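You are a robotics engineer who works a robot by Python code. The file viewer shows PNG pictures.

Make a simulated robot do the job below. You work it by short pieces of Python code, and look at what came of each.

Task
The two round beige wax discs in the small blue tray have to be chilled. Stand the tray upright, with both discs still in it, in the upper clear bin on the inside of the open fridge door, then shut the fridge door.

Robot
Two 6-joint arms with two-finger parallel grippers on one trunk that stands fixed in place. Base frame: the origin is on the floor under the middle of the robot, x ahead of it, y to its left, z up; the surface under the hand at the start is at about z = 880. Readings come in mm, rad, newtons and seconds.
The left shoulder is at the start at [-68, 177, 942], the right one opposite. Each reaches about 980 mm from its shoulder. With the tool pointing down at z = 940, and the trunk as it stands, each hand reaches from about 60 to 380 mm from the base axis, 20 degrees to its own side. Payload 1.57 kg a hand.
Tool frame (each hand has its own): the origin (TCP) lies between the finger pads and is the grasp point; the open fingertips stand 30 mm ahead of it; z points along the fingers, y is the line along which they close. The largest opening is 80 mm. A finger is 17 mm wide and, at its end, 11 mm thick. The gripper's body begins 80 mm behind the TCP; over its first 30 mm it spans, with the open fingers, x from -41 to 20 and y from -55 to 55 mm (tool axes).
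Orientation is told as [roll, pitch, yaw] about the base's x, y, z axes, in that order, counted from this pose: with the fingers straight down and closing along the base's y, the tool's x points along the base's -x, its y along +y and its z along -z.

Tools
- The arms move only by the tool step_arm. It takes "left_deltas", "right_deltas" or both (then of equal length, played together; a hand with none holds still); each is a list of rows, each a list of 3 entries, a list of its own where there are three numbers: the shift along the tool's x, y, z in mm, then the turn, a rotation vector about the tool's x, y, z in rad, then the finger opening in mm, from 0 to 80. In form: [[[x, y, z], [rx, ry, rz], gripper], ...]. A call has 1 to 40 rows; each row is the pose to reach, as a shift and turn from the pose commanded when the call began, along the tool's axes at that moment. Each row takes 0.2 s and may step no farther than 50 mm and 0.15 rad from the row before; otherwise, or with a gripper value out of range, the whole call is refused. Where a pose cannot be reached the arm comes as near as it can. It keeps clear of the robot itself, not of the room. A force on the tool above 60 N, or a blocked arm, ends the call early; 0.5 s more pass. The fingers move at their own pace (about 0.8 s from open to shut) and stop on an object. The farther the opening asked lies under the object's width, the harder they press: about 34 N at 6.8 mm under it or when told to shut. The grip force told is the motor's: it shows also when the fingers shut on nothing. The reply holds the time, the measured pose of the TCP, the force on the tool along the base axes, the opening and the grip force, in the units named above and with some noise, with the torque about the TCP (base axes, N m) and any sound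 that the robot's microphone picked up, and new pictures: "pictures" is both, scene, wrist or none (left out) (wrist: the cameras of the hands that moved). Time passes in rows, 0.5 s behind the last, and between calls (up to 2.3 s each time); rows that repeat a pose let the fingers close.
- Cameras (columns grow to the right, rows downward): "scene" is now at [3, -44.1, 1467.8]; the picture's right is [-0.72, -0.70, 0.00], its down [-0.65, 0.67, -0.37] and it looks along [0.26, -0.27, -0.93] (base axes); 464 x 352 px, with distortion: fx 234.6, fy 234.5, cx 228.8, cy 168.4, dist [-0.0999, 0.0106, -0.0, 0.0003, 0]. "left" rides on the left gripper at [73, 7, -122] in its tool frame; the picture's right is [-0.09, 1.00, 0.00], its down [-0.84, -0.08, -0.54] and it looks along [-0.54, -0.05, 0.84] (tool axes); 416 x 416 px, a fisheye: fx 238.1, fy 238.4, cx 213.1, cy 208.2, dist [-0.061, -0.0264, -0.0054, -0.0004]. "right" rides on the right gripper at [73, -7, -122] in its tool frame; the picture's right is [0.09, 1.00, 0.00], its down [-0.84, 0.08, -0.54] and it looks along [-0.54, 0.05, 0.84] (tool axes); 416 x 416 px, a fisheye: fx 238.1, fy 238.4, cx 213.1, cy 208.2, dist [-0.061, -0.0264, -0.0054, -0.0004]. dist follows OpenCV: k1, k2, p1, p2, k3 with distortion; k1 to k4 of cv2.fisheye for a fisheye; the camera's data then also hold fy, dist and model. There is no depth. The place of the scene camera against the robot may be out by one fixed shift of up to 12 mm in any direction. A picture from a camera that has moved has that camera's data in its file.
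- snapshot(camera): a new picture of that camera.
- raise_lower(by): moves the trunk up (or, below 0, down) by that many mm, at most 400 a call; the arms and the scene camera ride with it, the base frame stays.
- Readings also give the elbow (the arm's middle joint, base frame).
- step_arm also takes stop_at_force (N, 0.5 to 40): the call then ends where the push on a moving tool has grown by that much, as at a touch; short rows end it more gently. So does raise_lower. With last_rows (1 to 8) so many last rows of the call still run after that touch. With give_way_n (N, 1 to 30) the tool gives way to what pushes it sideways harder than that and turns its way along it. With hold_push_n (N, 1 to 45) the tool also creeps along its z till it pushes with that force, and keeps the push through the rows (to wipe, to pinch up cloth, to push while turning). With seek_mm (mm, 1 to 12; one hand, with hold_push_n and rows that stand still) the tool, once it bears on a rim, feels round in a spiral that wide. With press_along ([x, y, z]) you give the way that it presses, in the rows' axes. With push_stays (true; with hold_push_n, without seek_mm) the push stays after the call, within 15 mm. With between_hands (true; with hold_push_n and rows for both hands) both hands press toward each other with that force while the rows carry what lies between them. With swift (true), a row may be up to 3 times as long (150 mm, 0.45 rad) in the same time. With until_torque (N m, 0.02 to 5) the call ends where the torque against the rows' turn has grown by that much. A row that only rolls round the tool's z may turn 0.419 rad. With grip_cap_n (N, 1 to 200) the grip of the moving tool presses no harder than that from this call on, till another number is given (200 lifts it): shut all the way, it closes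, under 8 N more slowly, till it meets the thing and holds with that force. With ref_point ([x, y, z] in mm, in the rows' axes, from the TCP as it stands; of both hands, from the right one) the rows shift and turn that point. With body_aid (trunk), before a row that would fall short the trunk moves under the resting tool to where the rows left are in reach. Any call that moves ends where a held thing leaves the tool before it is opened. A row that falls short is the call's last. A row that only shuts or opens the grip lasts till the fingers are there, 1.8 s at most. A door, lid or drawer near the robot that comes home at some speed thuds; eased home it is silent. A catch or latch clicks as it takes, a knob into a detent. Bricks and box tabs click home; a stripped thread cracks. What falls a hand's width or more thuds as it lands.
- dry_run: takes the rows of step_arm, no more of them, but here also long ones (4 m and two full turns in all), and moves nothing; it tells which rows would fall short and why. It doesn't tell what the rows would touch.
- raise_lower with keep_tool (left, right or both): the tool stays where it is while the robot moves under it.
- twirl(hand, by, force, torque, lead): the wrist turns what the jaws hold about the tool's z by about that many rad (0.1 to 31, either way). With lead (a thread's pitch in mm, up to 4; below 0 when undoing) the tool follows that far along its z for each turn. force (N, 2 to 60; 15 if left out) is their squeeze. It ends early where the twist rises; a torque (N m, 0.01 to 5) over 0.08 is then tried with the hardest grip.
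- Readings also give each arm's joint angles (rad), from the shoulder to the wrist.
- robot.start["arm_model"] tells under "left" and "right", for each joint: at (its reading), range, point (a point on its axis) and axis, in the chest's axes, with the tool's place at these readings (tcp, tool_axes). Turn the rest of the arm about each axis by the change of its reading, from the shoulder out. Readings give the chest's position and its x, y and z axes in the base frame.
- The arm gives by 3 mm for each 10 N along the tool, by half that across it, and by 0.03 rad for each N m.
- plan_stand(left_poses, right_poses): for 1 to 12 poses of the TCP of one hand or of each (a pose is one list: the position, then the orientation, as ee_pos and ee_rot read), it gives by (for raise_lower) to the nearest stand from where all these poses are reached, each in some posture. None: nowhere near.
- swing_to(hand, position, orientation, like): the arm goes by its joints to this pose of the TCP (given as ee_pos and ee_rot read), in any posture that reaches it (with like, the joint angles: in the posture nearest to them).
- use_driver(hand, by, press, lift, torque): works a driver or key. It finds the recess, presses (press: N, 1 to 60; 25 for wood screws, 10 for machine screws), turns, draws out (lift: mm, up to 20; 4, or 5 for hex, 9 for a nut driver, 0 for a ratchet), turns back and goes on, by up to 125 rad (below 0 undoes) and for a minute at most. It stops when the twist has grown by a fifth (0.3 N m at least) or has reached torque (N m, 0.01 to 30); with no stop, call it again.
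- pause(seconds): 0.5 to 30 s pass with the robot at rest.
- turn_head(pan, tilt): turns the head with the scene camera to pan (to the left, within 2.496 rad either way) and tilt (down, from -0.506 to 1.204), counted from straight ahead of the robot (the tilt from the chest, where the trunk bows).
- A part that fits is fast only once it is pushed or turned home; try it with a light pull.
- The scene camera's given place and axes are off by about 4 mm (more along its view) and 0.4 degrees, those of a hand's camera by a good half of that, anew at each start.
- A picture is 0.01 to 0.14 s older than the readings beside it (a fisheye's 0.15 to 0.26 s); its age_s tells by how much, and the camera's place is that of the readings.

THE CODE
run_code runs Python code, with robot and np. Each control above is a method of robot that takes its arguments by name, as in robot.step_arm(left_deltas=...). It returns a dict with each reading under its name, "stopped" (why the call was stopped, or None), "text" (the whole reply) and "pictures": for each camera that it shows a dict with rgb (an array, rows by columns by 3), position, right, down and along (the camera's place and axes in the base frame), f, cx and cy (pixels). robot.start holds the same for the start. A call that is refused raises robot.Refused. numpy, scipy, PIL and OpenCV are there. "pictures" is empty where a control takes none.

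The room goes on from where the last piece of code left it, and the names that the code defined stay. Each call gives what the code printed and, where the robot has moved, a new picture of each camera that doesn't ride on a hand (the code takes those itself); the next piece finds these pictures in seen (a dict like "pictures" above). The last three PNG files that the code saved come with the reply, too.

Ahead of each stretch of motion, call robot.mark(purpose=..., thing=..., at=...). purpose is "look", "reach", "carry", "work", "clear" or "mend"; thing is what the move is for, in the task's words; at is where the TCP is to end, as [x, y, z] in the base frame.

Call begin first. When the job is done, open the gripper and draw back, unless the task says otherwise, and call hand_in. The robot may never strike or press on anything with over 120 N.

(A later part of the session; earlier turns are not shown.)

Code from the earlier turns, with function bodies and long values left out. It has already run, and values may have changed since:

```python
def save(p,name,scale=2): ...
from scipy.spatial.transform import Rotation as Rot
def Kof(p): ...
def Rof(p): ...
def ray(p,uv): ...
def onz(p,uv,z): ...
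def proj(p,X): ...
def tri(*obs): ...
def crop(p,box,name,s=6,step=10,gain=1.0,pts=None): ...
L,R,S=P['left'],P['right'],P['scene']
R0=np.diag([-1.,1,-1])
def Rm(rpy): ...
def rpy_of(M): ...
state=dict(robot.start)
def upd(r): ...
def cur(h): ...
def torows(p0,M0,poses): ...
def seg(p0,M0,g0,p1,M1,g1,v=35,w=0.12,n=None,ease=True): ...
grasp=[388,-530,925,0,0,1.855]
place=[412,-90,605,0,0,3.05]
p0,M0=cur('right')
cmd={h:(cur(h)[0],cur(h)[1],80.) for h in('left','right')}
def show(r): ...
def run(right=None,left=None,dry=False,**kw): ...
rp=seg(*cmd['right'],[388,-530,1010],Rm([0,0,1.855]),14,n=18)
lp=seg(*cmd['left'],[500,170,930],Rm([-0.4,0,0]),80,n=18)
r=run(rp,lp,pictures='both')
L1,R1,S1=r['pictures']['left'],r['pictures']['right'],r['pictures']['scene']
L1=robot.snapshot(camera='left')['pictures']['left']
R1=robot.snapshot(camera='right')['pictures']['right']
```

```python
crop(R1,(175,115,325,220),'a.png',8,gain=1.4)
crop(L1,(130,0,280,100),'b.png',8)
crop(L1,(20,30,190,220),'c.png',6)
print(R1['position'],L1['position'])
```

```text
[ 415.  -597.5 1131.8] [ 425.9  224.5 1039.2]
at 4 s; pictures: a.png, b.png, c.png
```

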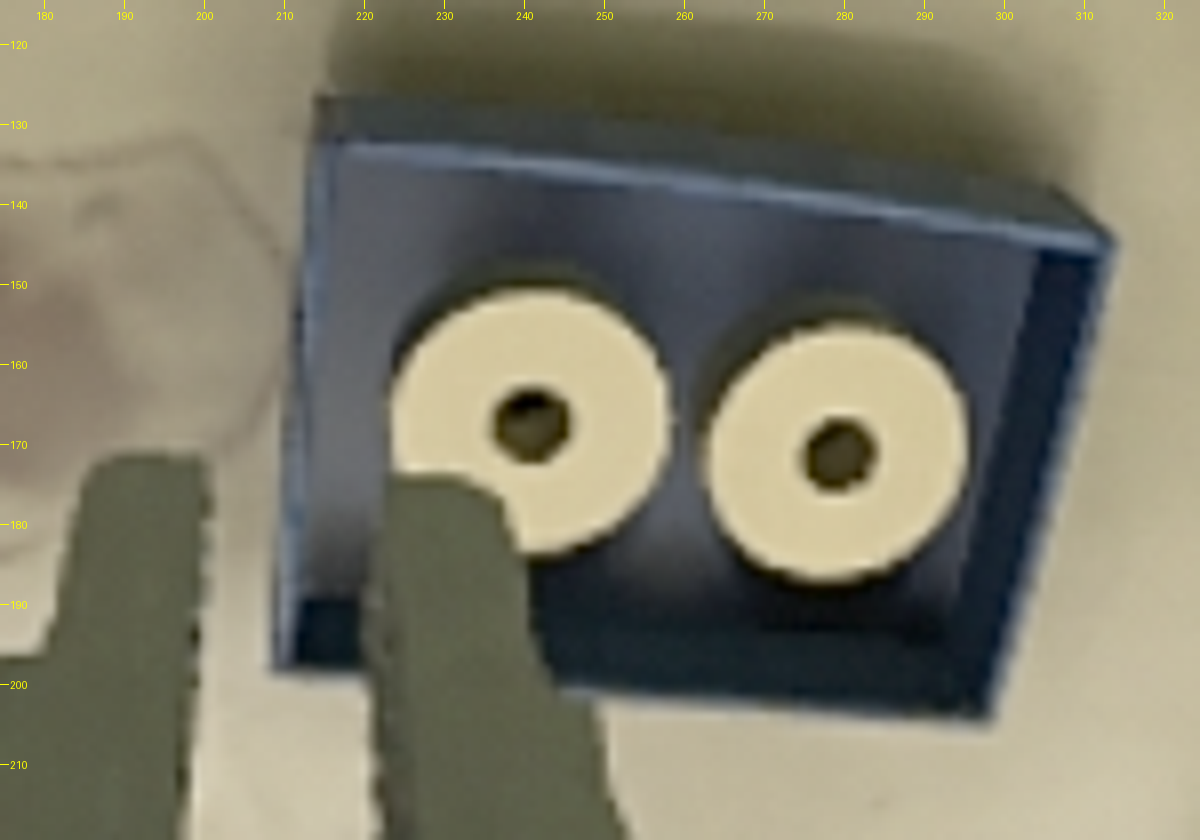

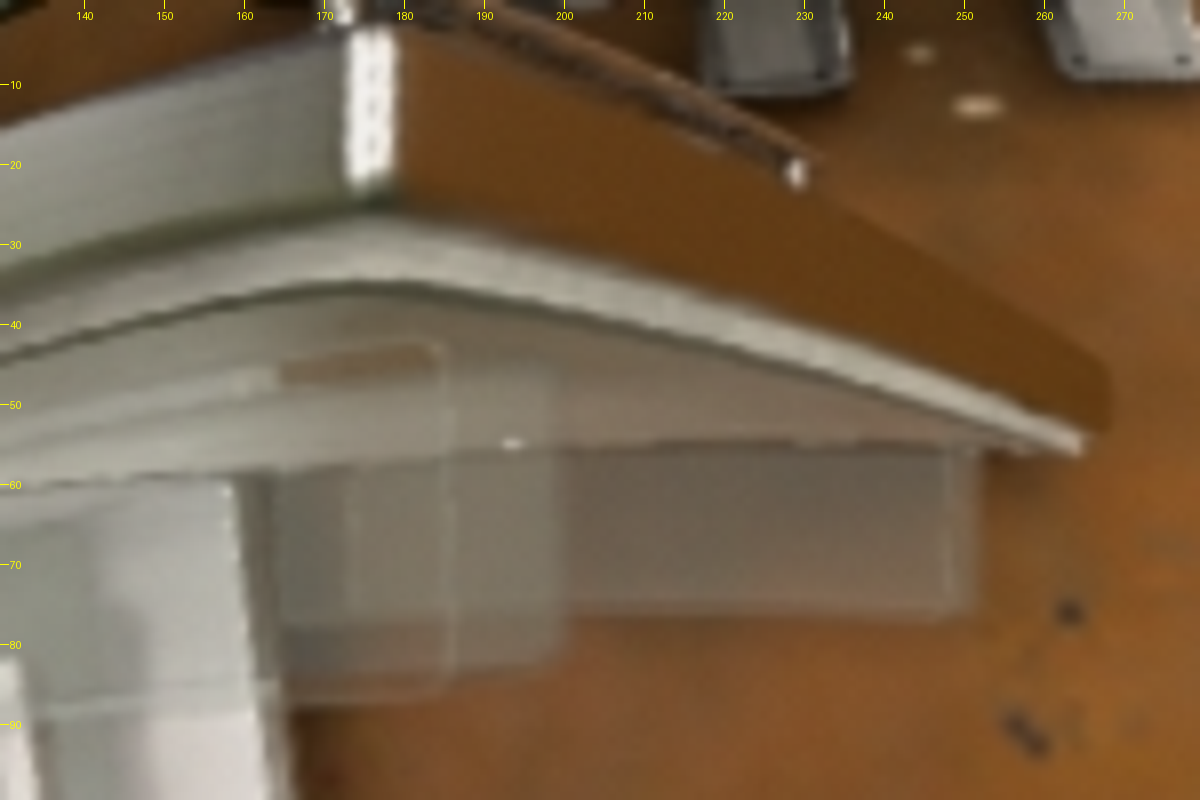

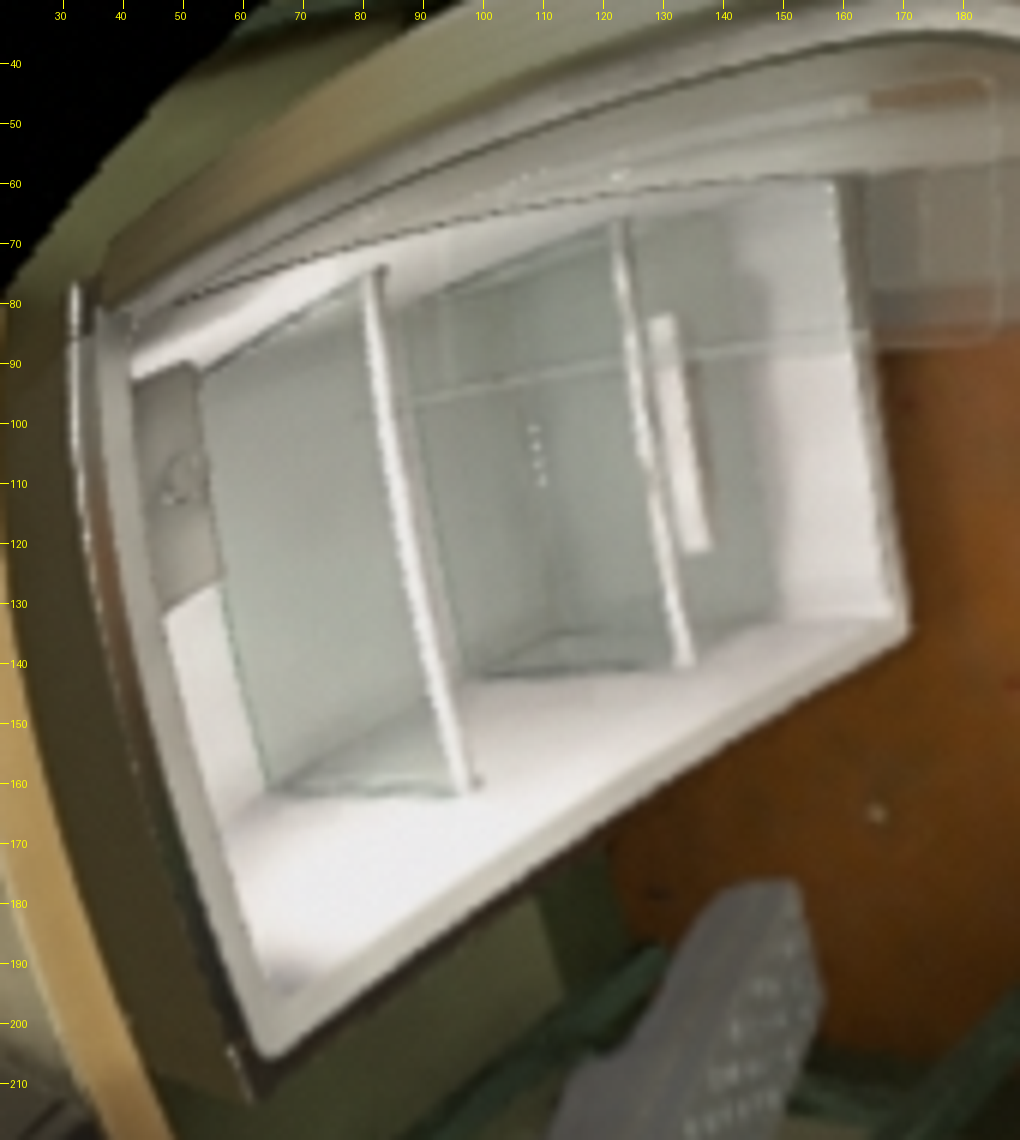

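```python
from scipy.optimize import least_squares
V={'L':(L,'l'),'R':(R,'r'),'S':(S,'s'),'L1':(L1,'l'),'R1':(R1,'r')}
OBS={
'nearR':{'R':(123.3,62.5),'L':(8.5,123.5),'R1':(314.3,144.3)},
'nearL':{'R':(167.5,47.3),'L':(21,106),'R1':(298.7,205.3)},
'farL':{'R':(181,105.3),'L':(32.5,140),'R1':(208.3,198.8),'S':(237.5,71)},
'farR':{'R':(137.5,117.5),'L':(20,155.5),'R1':(213.3,131.8),'S':(249,55.5)},
'disc1':{'R':(149.3,70.8),'L':(18.2,123.3),'R1':(279.2,171.3)},
'disc2':{'R':(154.9,93.4),'L':(22.7,136.4),'R1':(240.9,167.6),'S':(251.5,67.6)},
'farLbot':{'R':(183,103),'L':(38,136),'S':(237.8,76.5)},
'doorOut':{'L':(262.5,56.5),'R':(381,113),'S':(133.5,217.5),'L1':(176,2)},
'doorIn':{'L':(262.5,73.5),'R':(379,125.5),'S':(127,207),'L1':(175.7,25)},
'liner':{'L':(257.5,78),'R':(372.5,127.5),'S':(128.5,202),'L1':(175.5,34.5)},
'binTop':{'L':(234.5,108),'R':(338.5,140),'S':(136,182),'L1':(186,86)},
'binBot':{'L':(231,105.5),'R':(329,134),'L1':(200,82)},
'lowBot':{'L':(223.5,92.5),'R':(290,109.5),'L1':(251.5,75.7)},
'lowTop':{'L':(225,94),'R':(293.5,111.5),'L1':(248,77)},
'handle':{'L':(243.5,41.5),'R':(369.3,93.5),'S':(154.5,222.5)},
'frBot':{'L':(150.5,150),'S':(193,139),'L1':(171.3,135.3)},
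'cab':{'L':(238.5,142.5),'R':(285,158),'S':(135,187),'L1':(270.5,142.3)},
'crumb':{'L':(249.2,119),'R':(300.4,138.6),'L1':(288,114)},
'spotA':{'L':(250.4,86.5),'R':(309.2,109.3),'S':(156.2,233.6),'L1':(291.7,73)},
'spotB':{'L':(257.2,87.6),'R':(314.3,111.8),'S':(151,236.7),'L1':(299,75.5)},
'spotC':{'L':(228.7,91),'R':(290.3,108.8),'L1':(263.2,75.9)},
}
def corr(p,e):
    q=dict(p); M=Rof(p); U,_,Vt=np.linalg.svd(M); M=U@Vt
    q['position']=np.array(p['position'],float)+M@e[3:]; M2=M@Rot.from_rotvec(e[:3]).as_matrix()
    q['right'],q['down'],q['along']=M2.T; return q
pR1,MR1=cur('right')
KNOWN=[('R1',pR1+MR1@np.array([8.0,-6.95,30]),(200.7,171.5)),('R1',pR1+MR1@np.array([8.0,6.95,30]),(222.7,173.3))]
for v,X,uv in KNOWN: print(proj(V[v][0],X),uv)
def ba():
    names=list(OBS)
    X0=np.array([tri(*[(V[v][0],uv) for v,uv in OBS[n].items()])[0] for n in names])
    def f(x):
        E={'l':x[:6],'r':x[6:12],'s':x[12:18]};X=x[18:].reshape(-1,3)
        C={v:corr(p,E[c]) for v,(p,c) in V.items()};res=[]
        for n,Xi in zip(names,X):
            for v,uv in OBS[n].items(): res+=list((proj(C[v],Xi)[0]-uv)/0.6)
            if n.startswith('spot'): res.append(Xi[2]/1)
        for v,Xi,uv in KNOWN: res+=list((proj(C[v],Xi)[0]-uv)/np.array([0.6,3]))
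        for c,s in(('l',.55),('r',.55),('s',1)):
            res+=list(E[c][:3]/(0.006*s))+list(E[c][3:]/(8 if c=='s' else 2))
        return np.array(res)
    s=least_squares(f,np.r_[np.zeros(18),X0.ravel()],loss='soft_l1',x_scale='jac')
    x=s.x; E={'l':x[:6],'r':x[6:12],'s':x[12:18]}
    print('rms',np.sqrt(np.mean(s.fun**2)))
    for c in E: print(c,E[c].round(4))
    PT=dict(zip(names,x[18:].reshape(-1,3)))
    for n in PT: print(n,PT[n].round(1))
    return E,PT,{v:corr(p,E[c]) for v,(p,c) in V.items()}
E,PT,C=ba()
```

```text
[[203.82827211 165.15150955]] (200.7, 171.5)
[[223.74519053 166.91754194]] (222.7, 173.3)
rms 0.5929945912740918
l [-4.1000e-03  2.8000e-03  2.4000e-03  1.7404e+00 -1.0928e+00  2.4624e+00]
r [-1.0000e-03  1.0000e-03  1.7000e-03  8.3570e-01 -1.7974e+00 -2.8806e+00]
s [ 2.1000e-03  3.2000e-03 -8.6000e-03  5.3980e+00 -4.8842e+00  1.1184e+00]
nearR [ 289.9 -577.7  905.8]
nearL [ 266.8 -503.2  905.3]
farL [ 370.9 -472.5  906.6]
farR [ 393.4 -546.1  907.4]
disc1 [ 309.4 -530.9  900.3]
disc2 [ 351.2 -518.4  901.2]
farLbot [ 369.9 -471.6  883.8]
doorOut [295.5  62.8 751.8]
doorIn [339.9  58.9 750.8]
liner [353.6  48.1 735.7]
binTop [445.6  -3.9 629.3]
binBot [444.6  -7.2 560.8]
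lowBot [442.   -8.   92.2]
lowTop [445.1  -6.5 150.6]
handle [249.9  28.8 714. ]
frBot [ 722.5 -445.6   55. ]
cab [749.3  49.2  16.8]
crumb [615.9 124.8  -3.4]
spotA [ 4.237e+02  1.450e+02 -1.000e-01]
spotB [431.7 179.8   0. ]
spotC [4.445e+02 2.310e+01 1.000e-01]
at 4 s; pictures: none, as the robot has not moved
```

```python
a=np.radians(16.9);u=np.array([np.cos(a),np.sin(a),0]);w=np.array([np.sin(a),-np.cos(a),0])
endc=(PT['farL']+PT['farR'])/2
G=endc-1.0*u+21.5*w; G[2]=919; print(G)
MG=Rm([0,0,a+np.pi/2])
r=run(seg(*cmd['right'],[G[0],G[1],948],MG,10,n=4))
R2=robot.snapshot(camera='right')['pictures']['right']
C2=corr(R2,E['r'])
crop(R2,(160,110,360,260),'a.png',6,gain=1.5,pts=proj(C2,[PT[k] for k in('nearR','nearL','farL','farR','disc1','disc2')]))
```

```text
[ 387.43622896 -530.1260707   919.        ]
clock: 5.7
left_ee_pos: [498.6, 171.0, 930.9]
left_ee_rot: [-0.401, 0.0, 0.004]
left_wrist_force: [0.4, 0.3, 0.3]
left_wrist_torque: [-0.01, 0.0, 0.0]
left_gripper_width: 79.8
left_finger_force: 0.1
left_joint angles: [0.152, 0.349, 0.0, 1.686, 0.422, 1.473, -0.204]
left_elbow: [102.3, 193.4, 1236.9]
right_ee_pos: [388.8, -529.9, 948.3]
right_ee_rot: [0.0, -0.004, 1.868]
right_wrist_force: [0.5, -0.4, -0.3]
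right_wrist_torque: [-0.01, 0.02, 0.0]
right_gripper_width: 10.3
right_finger_force: 0.0
right_joint angles: [0.71, 0.38, 0.0, 1.623, 0.115, 1.442, -2.585]
right_elbow: [80.4, -259.7, 1241.3]
right joints allow a turn about the tool's z of: [5.585, -0.349]
trunk travel left (down, up): [-226.0, 102.0]
chest position: [-97.0, 0.0, 947.7]
chest axes: [[0.9851, 0.0, -0.172], [0.0, 1.0, 0.0], [0.172, 0.0, 0.9851]]
head pan, tilt: [-0.801, 1.192]
at 6 s; pictures: scene, a.png
```

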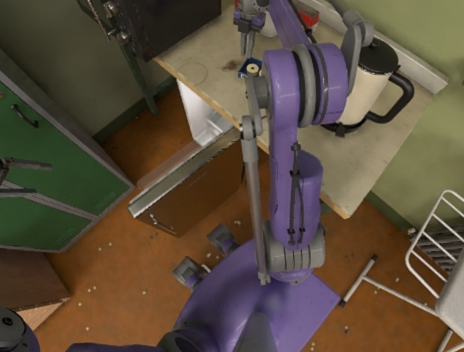

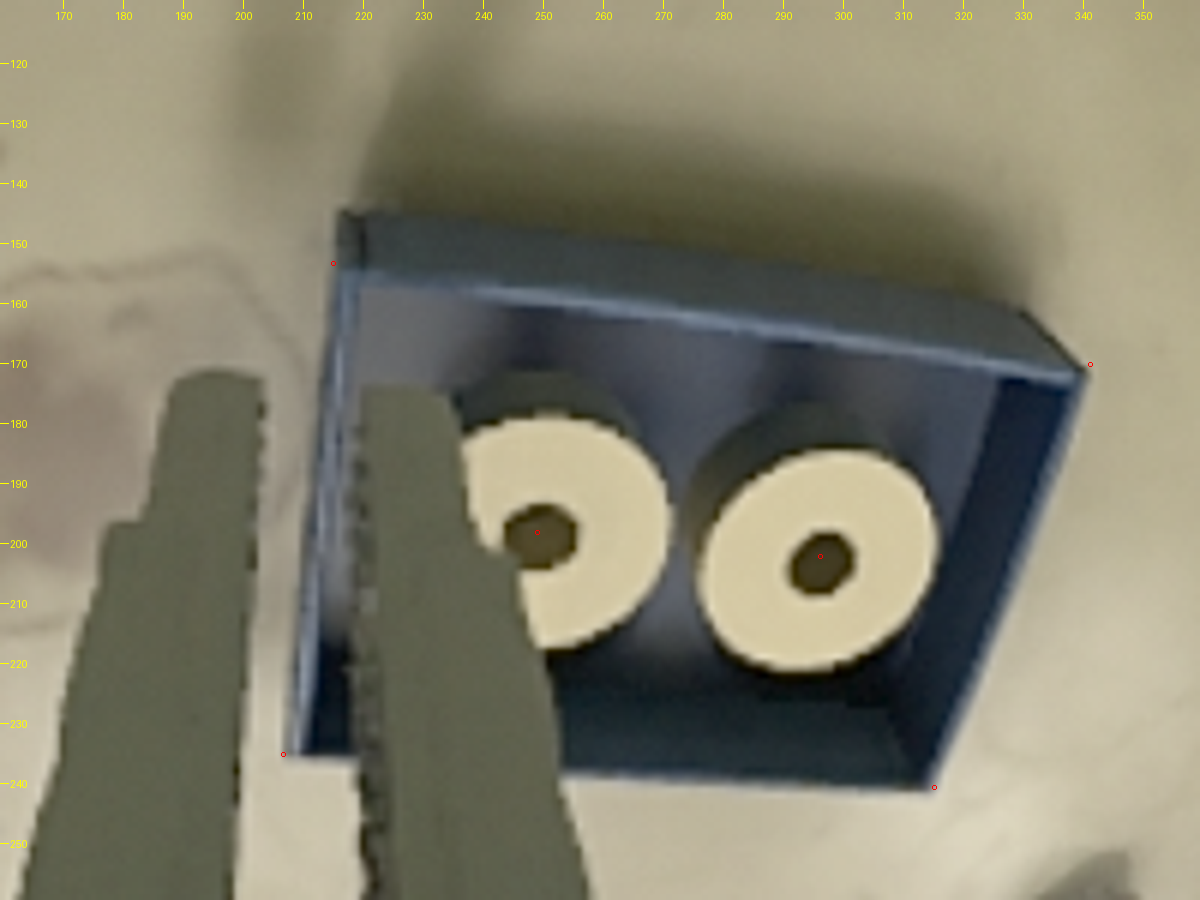

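```python
G2=G-2.7*u
ps=[([G2[0],G2[1],z],MG,10) for z in(939,929,920)]
r=run(ps,stop_at_force=6)
R3=robot.snapshot(camera='right')['pictures']['right']
C3=corr(R3,E['r'])
crop(R3,(160,130,370,290),'a.png',6,gain=1.5,pts=proj(C3,[PT[k] for k in('nearR','nearL','farL','farR','disc1','disc2')]))
```

```text
clock: 7.2
left_ee_pos: [498.7, 171.0, 930.9]
left_ee_rot: [-0.401, 0.0, 0.004]
left_wrist_force: [0.4, 0.0, 0.2]
left_wrist_torque: [-0.01, 0.06, 0.04]
left_gripper_width: 79.8
left_finger_force: 0.1
left_joint angles: [0.152, 0.349, 0.0, 1.686, 0.422, 1.473, -0.204]
left_elbow: [102.3, 193.4, 1236.9]
right_ee_pos: [386.0, -531.3, 919.7]
right_ee_rot: [0.0, -0.004, 1.868]
right_wrist_force: [-0.5, 0.1, 0.3]
right_wrist_torque: [-0.02, -0.01, 0.02]
right_gripper_width: 10.3
right_finger_force: 0.0
right_joint angles: [0.71, 0.391, 0.0, 1.709, 0.115, 1.442, -2.585]
right_elbow: [86.4, -260.7, 1237.5]
right joints allow a turn about the tool's z of: [5.585, -0.349]
trunk travel left (down, up): [-226.0, 102.0]
chest position: [-96.9, -0.1, 947.7]
chest axes: [[0.9851, 0.0, -0.1721], [0.0, 1.0, 0.0001], [0.1721, -0.0001, 0.9851]]
head pan, tilt: [-0.801, 1.192]
at 7 s; pictures: scene, a.png
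```

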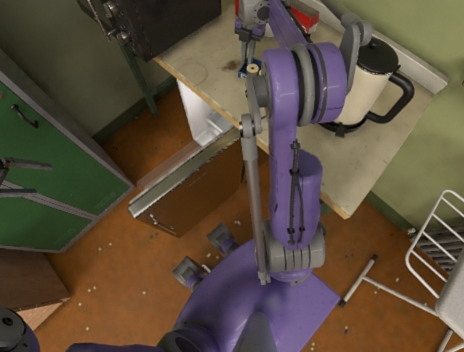

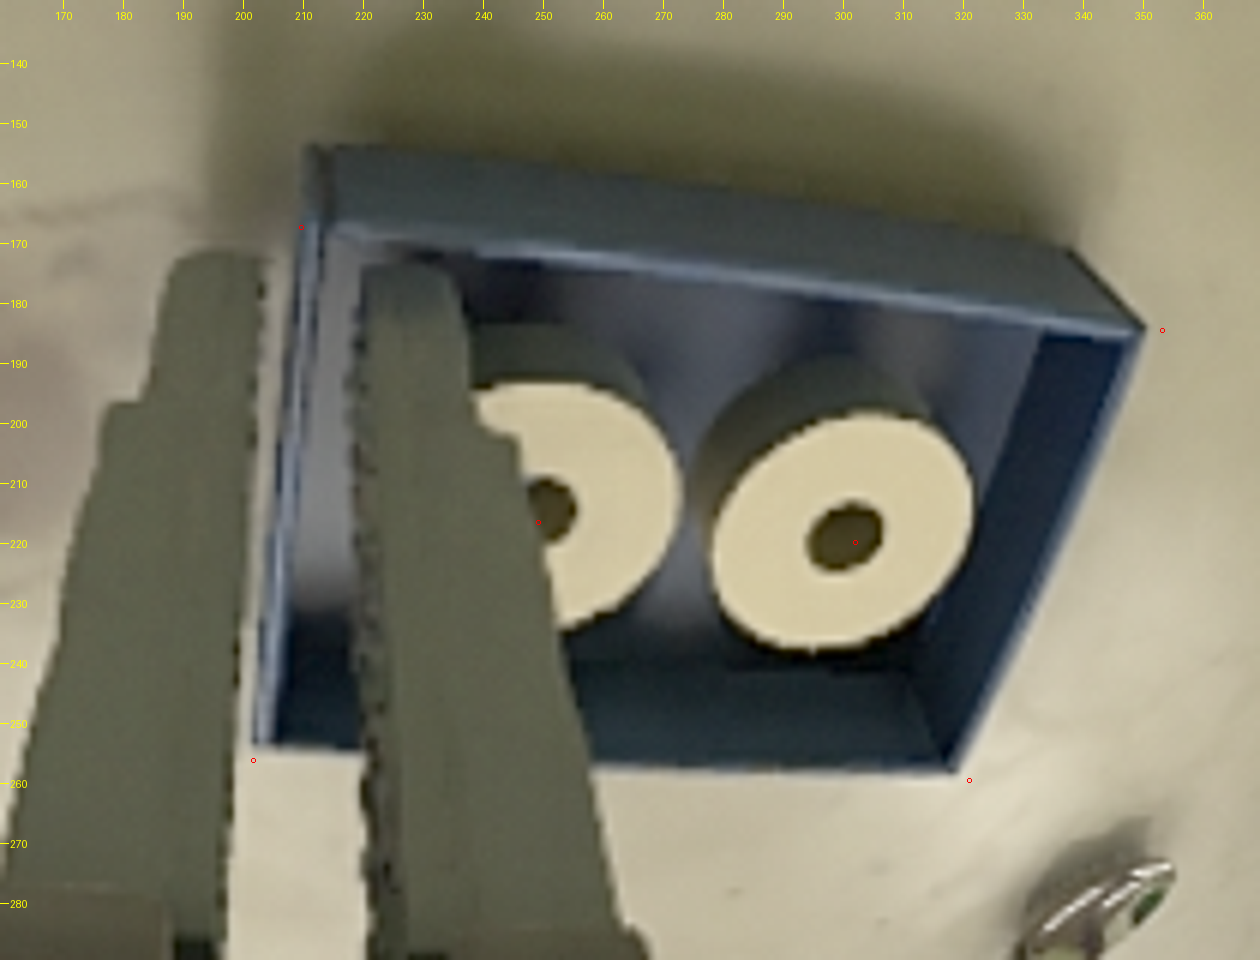

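```python
V['R2']=(R2,'r');V['R3']=(R3,'r')
for n,a2,a3 in [('nearR',(340.8,171.2),(350.8,183.8)),('nearL',(314.8,241.8),(319.3,258.6)),('farL',(207.2,235.5),(201.2,253.6)),('farR',(215.5,154),(209.5,166.3)),('disc1',(296.4,203.3),(300.4,219)),('disc2',(249.4,198.9),(249,214.8))]:
    OBS[n]['R2']=a2;OBS[n]['R3']=a3
OBS['farRbot']={'R1':(213.8,126.3),'R2':(215.8,144.3),'R3':(210,153.3)}
OBS['nearRbot']={'R1':(306.5,137.8),'R2':(329.8,161),'R3':(337.8,171)}
E,PT,C=ba()
```

```text
rms 0.777638143425563
l [-0.0042  0.0026  0.0028  2.5926 -2.1285  1.638 ]
r [-2.0000e-03  1.0000e-04  6.0000e-04  1.8819e+00 -2.1699e+00 -6.2043e+00]
s [ 2.1000e-03  3.3000e-03 -7.5000e-03  5.5966e+00 -3.0068e+00  2.7050e-01]
nearR [ 287.8 -578.9  904.3]
nearL [ 264.8 -503.3  904.6]
farL [ 370.1 -472.3  905.2]
farR [ 392.8 -546.9  905.5]
disc1 [ 307.6 -531.5  899.2]
disc2 [ 349.8 -519.   899.6]
farLbot [ 368.7 -471.7  882.7]
doorOut [294.3  64.  751.7]
doorIn [338.7  60.  750.8]
liner [352.4  49.3 735.9]
binTop [444.4  -2.8 629.5]
binBot [443.5  -6.1 560.9]
lowBot [441.1  -7.2  90.9]
lowTop [444.1  -5.6 149.4]
handle [248.5  29.9 714.4]
frBot [ 721.5 -445.1   54. ]
cab [748.9  50.   16. ]
crumb [615.2 125.7  -4.4]
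spotA [ 4.228e+02  1.459e+02 -1.000e-01]
spotB [430.8 180.7  -0. ]
spotC [4.435e+02 2.400e+01 1.000e-01]
farRbot [ 392.4 -546.6  879.9]
nearRbot [ 286.9 -578.2  878.7]
at 7 s; pictures: none, as the robot has not moved
```

```python
G3=G2+0.6*u; G3[2]=917
r=run([(G3,MG,10),(G3,MG,0)])
gp,gM=cur('right')
if 0.3<r['right_gripper_width']<6 or r['right_finger_force']>10:
    R4=robot.snapshot(camera='right')['pictures']['right']
    crop(R4,(160,130,370,290),'a.png',5,gain=1.5)
    if np.linalg.norm(r['right_wrist_force'])<8 and r['right_gripper_width']<5:
        robot.mark(purpose="carry",thing="small blue tray with both wax discs",at=[412,-90,602])
        r=run(seg(*cmd['right'],G3+[0,0,35],MG,0,n=4))
        R5=robot.snapshot(camera='right')['pictures']['right']
        crop(R5,(160,130,370,290),'b.png',5,gain=1.5)
```

```text
clock: 7.9
left_ee_pos: [498.6, 171.1, 930.9]
left_ee_rot: [-0.401, 0.0, 0.004]
left_wrist_force: [-0.2, 0.0, -0.3]
left_wrist_torque: [-0.03, 0.0, -0.01]
left_gripper_width: 79.8
left_finger_force: 0.0
left_joint angles: [0.152, 0.349, 0.0, 1.686, 0.422, 1.473, -0.204]
left_elbow: [102.3, 193.4, 1236.9]
right_ee_pos: [386.0, -530.7, 917.7]
right_ee_rot: [-0.002, -0.004, 1.868]
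right_wrist_force: [0.9, -0.2, -0.5]
right_wrist_torque: [0.01, -0.03, 0.0]
right_gripper_width: 2.0
right_finger_force: 33.8
right_joint angles: [0.707, 0.396, 0.0, 1.716, 0.115, 1.442, -2.583]
right_elbow: [86.7, -262.7, 1235.1]
right joints allow a turn about the tool's z of: [5.585, -0.349]
trunk travel left (down, up): [-226.0, 102.0]
chest position: [-97.0, 0.0, 947.7]
chest axes: [[0.9851, 0.0, -0.172], [0.0, 1.0, 0.0], [0.172, 0.0, 0.9851]]
head pan, tilt: [-0.801, 1.192]
clock: 9.0
left_ee_pos: [498.6, 171.0, 930.9]
left_ee_rot: [-0.401, 0.0, 0.004]
left_wrist_force: [0.1, -0.1, -0.4]
left_wrist_torque: [0.02, 0.02, -0.02]
left_gripper_width: 79.8
left_finger_force: 0.1
left_joint angles: [0.152, 0.349, 0.0, 1.686, 0.422, 1.473, -0.204]
left_elbow: [102.3, 193.4, 1236.9]
right_ee_pos: [385.5, -530.8, 953.0]
right_ee_rot: [-0.002, -0.004, 1.868]
right_wrist_force: [0.3, -0.1, -0.3]
right_wrist_torque: [-0.02, -0.05, -0.01]
right_gripper_width: 1.9
right_finger_force: 34.1
right_joint angles: [0.717, 0.368, 0.0, 1.616, 0.117, 1.442, -2.592]
right_elbow: [79.1, -256.0, 1239.9]
right joints allow a turn about the tool's z of: [5.585, -0.349]
trunk travel left (down, up): [-226.0, 102.0]
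chest position: [-97.0, -0.1, 947.7]
chest axes: [[0.9851, 0.0, -0.172], [0.0, 1.0, 0.0001], [0.172, -0.0001, 0.9851]]
head pan, tilt: [-0.801, 1.192]
at 9 s; pictures: scene, a.png, b.png
```

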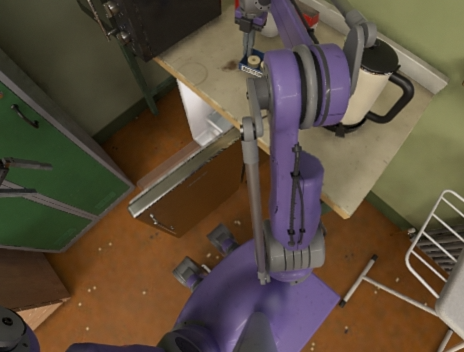

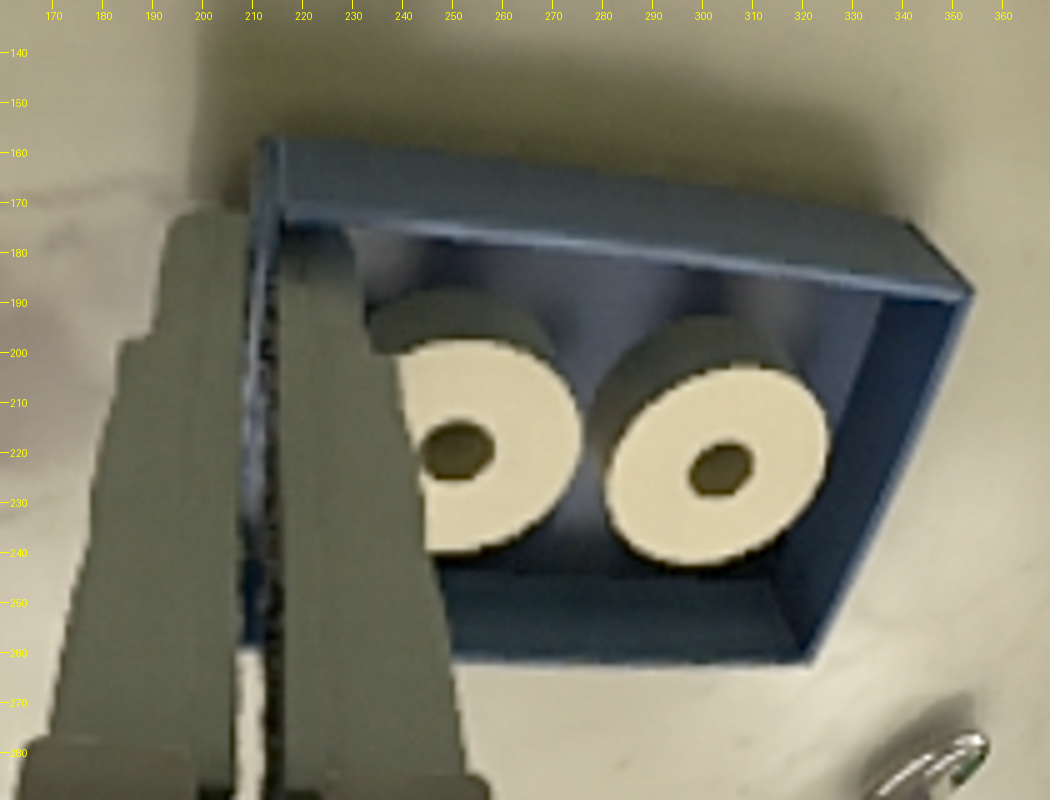

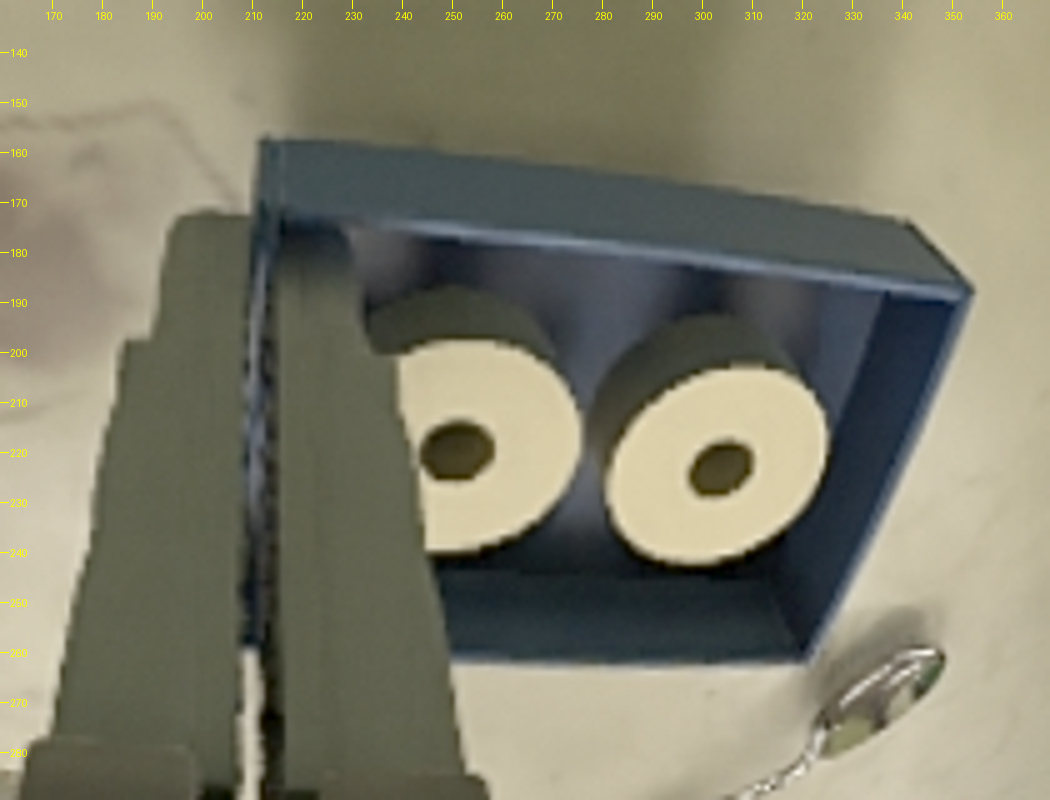

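```python
def fitline(pts):
    pts=np.array(pts); k,b=np.polyfit(pts[:,1],pts[:,0],1); return round(k,4),round(b,1),(pts[:,0]-k*pts[:,1]-b).round(1)
print('outer',fitline([onz(C['L'],uv,751) for uv in [(80,75),(120,63.5),(160,57),(200,54.5),(240,54.5),(262,56.5)]]))
print('inner',fitline([onz(C['L'],uv,751) for uv in [(80,92),(120,81.5),(160,75.5),(200,73),(240,72.5),(262,74)]]))
print('liner',fitline([onz(C['L'],uv,736) for uv in [(140,82.5),(160,80),(200,77.5),(240,77.3),(257,78)]]))
print('liner R',fitline([onz(C['R'],uv,736) for uv in [(259,85),(295,95),(335,110.5),(372.5,127.5)]]))
print('bin top',fitline([onz(C['L'],uv,629.5) for uv in [(146,113),(180,110.5),(210,109),(234.5,108)]]))
print('bin top R',fitline([onz(C['R'],uv,629.5) for uv in [(254,116),(284,123),(299.5,128),(317.5,133.5),(333,139)]]))
print('bin top L1',fitline([onz(C['L1'],uv,629.5) for uv in [(90,96.3),(120,90),(140,88),(160,87),(184,86)]]))
print('fridge top far',onz(C['L1'],(64,206),751),'top near',onz(C['L1'],(36,81),751),onz(C['L1'],(38,70),751))
def smooth_path(start,wps,v=32,w=0.11,blend=0.35,n=None):
    # wps: list of (pos,rpy,g); polyline with rounded corners, eased ends
    pts=[np.r_[start[0],rpy_of(start[1]),start[2]]]+[np.r_[p,e,g] for p,e,g in wps]
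    pts=np.array(pts,float)
    pts[0,5]+=2*np.pi*np.round((pts[1,5]-pts[0,5])/(2*np.pi))
    def dist(a,b): return max(np.linalg.norm(a[:3]-b[:3])/v,Rot.from_matrix(Rm(a[3:6]).T@Rm(b[3:6])).magnitude()/w,1e-6)
    dense=[pts[0]]
    for i in range(1,len(pts)):
        if i<len(pts)-1:
            d0,d1=dist(pts[i-1],pts[i]),dist(pts[i],pts[i+1]);b=blend*min(d0,d1)
            A=pts[i]+(pts[i-1]-pts[i])*b/d0;B=pts[i]+(pts[i+1]-pts[i])*b/d1
            l=dense[-1];dense+=[l+(A-l)*t for t in np.linspace(0,1,20)[1:]]
            dense+=[(1-t)**2*A+2*t*(1-t)*pts[i]+t*t*B for t in np.linspace(0,1,20)[1:]]
        else:
            l=dense[-1];dense+=[l+(pts[i]-l)*t for t in np.linspace(0,1,20)[1:]]
    dense=np.array(dense);s=np.r_[0,np.cumsum([dist(a,b) for a,b in zip(dense[:-1],dense[1:])])]
    if n is None: n=int(np.ceil(1.35*s[-1]))
    t=np.arange(1,n+1)/n;q=(0.3*t+0.7*(3*t*t-2*t**3))*s[-1]
    o=np.stack([np.interp(q,s,dense[:,k]) for k in range(7)],1)
    return [(x[:3],Rm(x[3:6]),x[6]) for x in o]
ps=smooth_path(cmd['right'],[([415,-250,962],[0,0,2.5],0),([420,-75,950],[0,0,3.0],0),([414,-75,790],[0,0,3.05],0)],blend=0.48,v=38)
print(len(ps)); t=run(ps+[([412,-75,700],Rm([0,0,3.05]),0),([412,-75,595],Rm([0,0,3.05]),0)],dry=True)
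```

```text
outer (np.float64(0.0928), np.float64(288.3), array([ 0.6, -0.9, -0.3,  0.9, -0.5,  0.1]))
inner (np.float64(0.0828), np.float64(335.5), array([ 0.4, -0.9, -0.2,  1.1, -0.4, -0. ]))
liner (np.float64(0.0839), np.float64(347.5), array([-0.3, -0.1,  0.9,  0.1, -0.5]))
liner R (np.float64(0.079), np.float64(349.5), array([-0.2, -0.6,  1.6, -0.8]))
bin top (np.float64(0.0711), np.float64(444.7), array([-1. ,  1.2,  1. , -1.2]))
bin top R (np.float64(0.0863), np.float64(447.4), array([ 0.5, -1.1,  0.5, -0.1,  0.2]))
bin top L1 (np.float64(0.092), np.float64(444.3), array([ 1.2, -1.8, -0.7,  0.7,  0.6]))
fridge top far [ 708.74422114 -418.84058816  751.        ] top near [ 291.05949426 -420.04268536  751.        ] [ 256.3859225  -405.17373921  751.        ]
21
every row is in reach
at 9 s; pictures: scene
```

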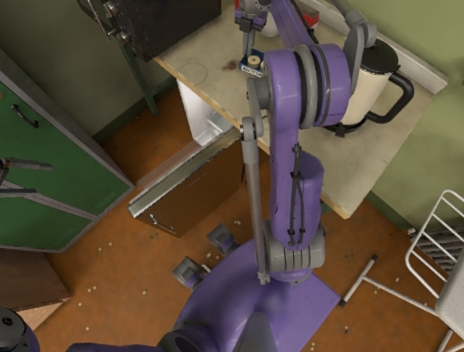

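```python
ps=smooth_path(cmd['right'],[([408,-250,962],[0,0,2.6],0),([420,-75,950],[0,0,3.04],0),([416,-75,770],[0,0,3.058],0)],blend=0.48,n=28)
t=run(ps,dry=True)
if 'every row' in t:
    r=run(ps)
    R6=robot.snapshot(camera='right')['pictures']['right'];L6=robot.snapshot(camera='left')['pictures']['left'];S6=robot.snapshot(camera='scene')['pictures']['scene']
    save(R6,'right.png');save(L6,'left.png');save(S6,'scene.png')
```

```text
every row is in reach
clock: 15.2
left_ee_pos: [498.6, 171.0, 930.9]
left_ee_rot: [-0.401, 0.0, 0.004]
left_wrist_force: [-0.9, -0.5, 0.5]
left_wrist_torque: [0.0, -0.02, -0.06]
left_gripper_width: 79.8
left_finger_force: 0.0
left_joint angles: [0.152, 0.349, 0.0, 1.686, 0.422, 1.473, -0.204]
left_elbow: [102.3, 193.4, 1236.9]
right_ee_pos: [415.7, -75.4, 769.8]
right_ee_rot: [-0.002, -0.003, 3.057]
right_wrist_force: [-0.5, -0.5, -0.9]
right_wrist_torque: [0.06, -0.02, 0.02]
right_gripper_width: 1.9
right_finger_force: 33.8
right_joint angles: [-0.211, 0.375, 0.0, 2.208, -0.033, 1.405, -2.845]
right_elbow: [107.3, -148.8, 1233.7]
right joints allow a turn about the tool's z of: [5.76, -0.175]
trunk travel left (down, up): [-226.0, 102.0]
chest position: [-97.0, 0.0, 947.7]
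chest axes: [[0.9851, 0.0, -0.172], [0.0, 1.0, 0.0], [0.172, 0.0, 0.9851]]
head pan, tilt: [-0.801, 1.192]
at 15 s; pictures: scene, right.png, left.png, scene.png
```

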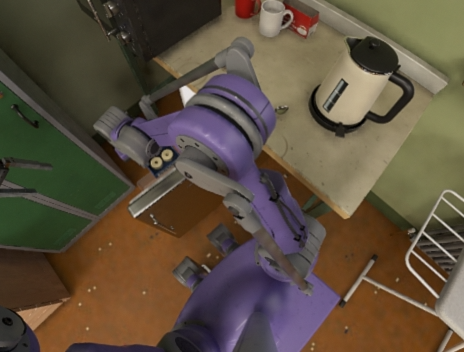

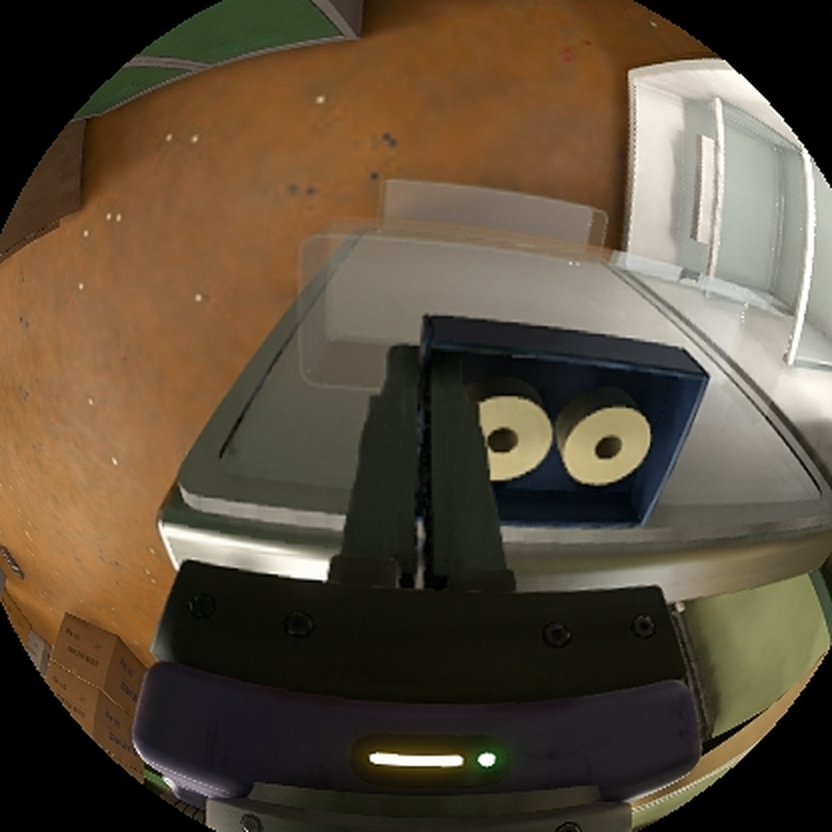

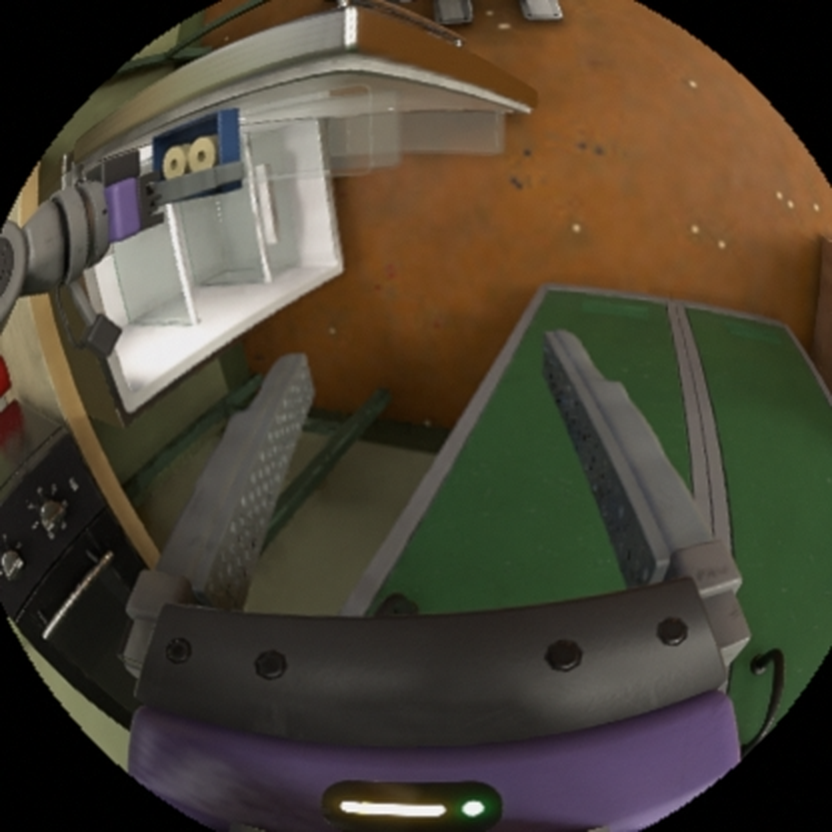

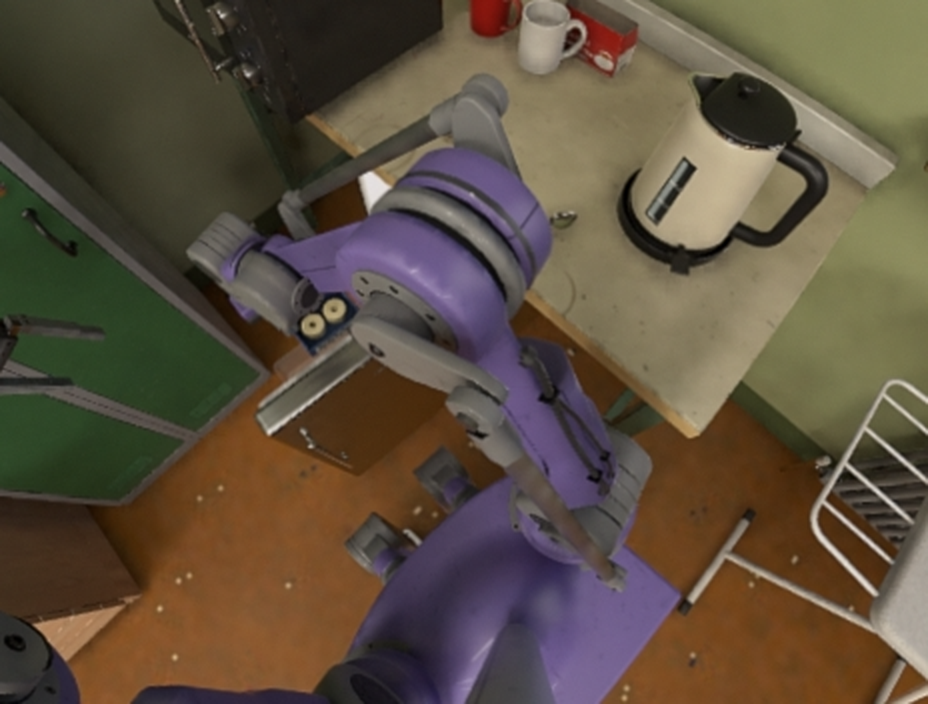

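```python
CR6=corr(R6,E['r']);CL6=corr(L6,E['l'])
ys=np.linspace(-370,-3,14)
binpts=[[445.3+.083*y,y,629.5] for y in ys]+[[348.3+.083*y,y,629.5] for y in ys]+[[445,-3,561],[348.7,5,561]]+[[348.3+.083*y,y,736] for y in np.linspace(-400,49,14)]
trayT=np.array([gM.T@(np.r_[PT[k][:2],z]-gp) for z in(905,880) for k in('nearR','nearL','farL','farR')]);print(trayT.round(1))
p,M=cur('right');tw=p+trayT@M.T
crop(R6,(80,80,380,280),'a.png',4,pts=proj(CR6,binpts))
crop(R6,(135,85,265,205),'b.png',8,pts=proj(CR6,binpts))
crop(L6,(0,10,220,185),'c.png',6,pts=proj(CL6,np.r_[binpts,tw]))
```

```text
[[ 17.4 108.1  12.4]
 [-61.6 107.9  12.7]
 [-60.4  -1.8  12.9]
 [ 17.5  -1.7  12.6]
 [ 17.5 108.1  37.4]
 [-61.5 108.   37.7]
 [-60.3  -1.8  37.9]
 [ 17.6  -1.7  37.6]]
at 15 s; pictures: a.png, b.png, c.png
```

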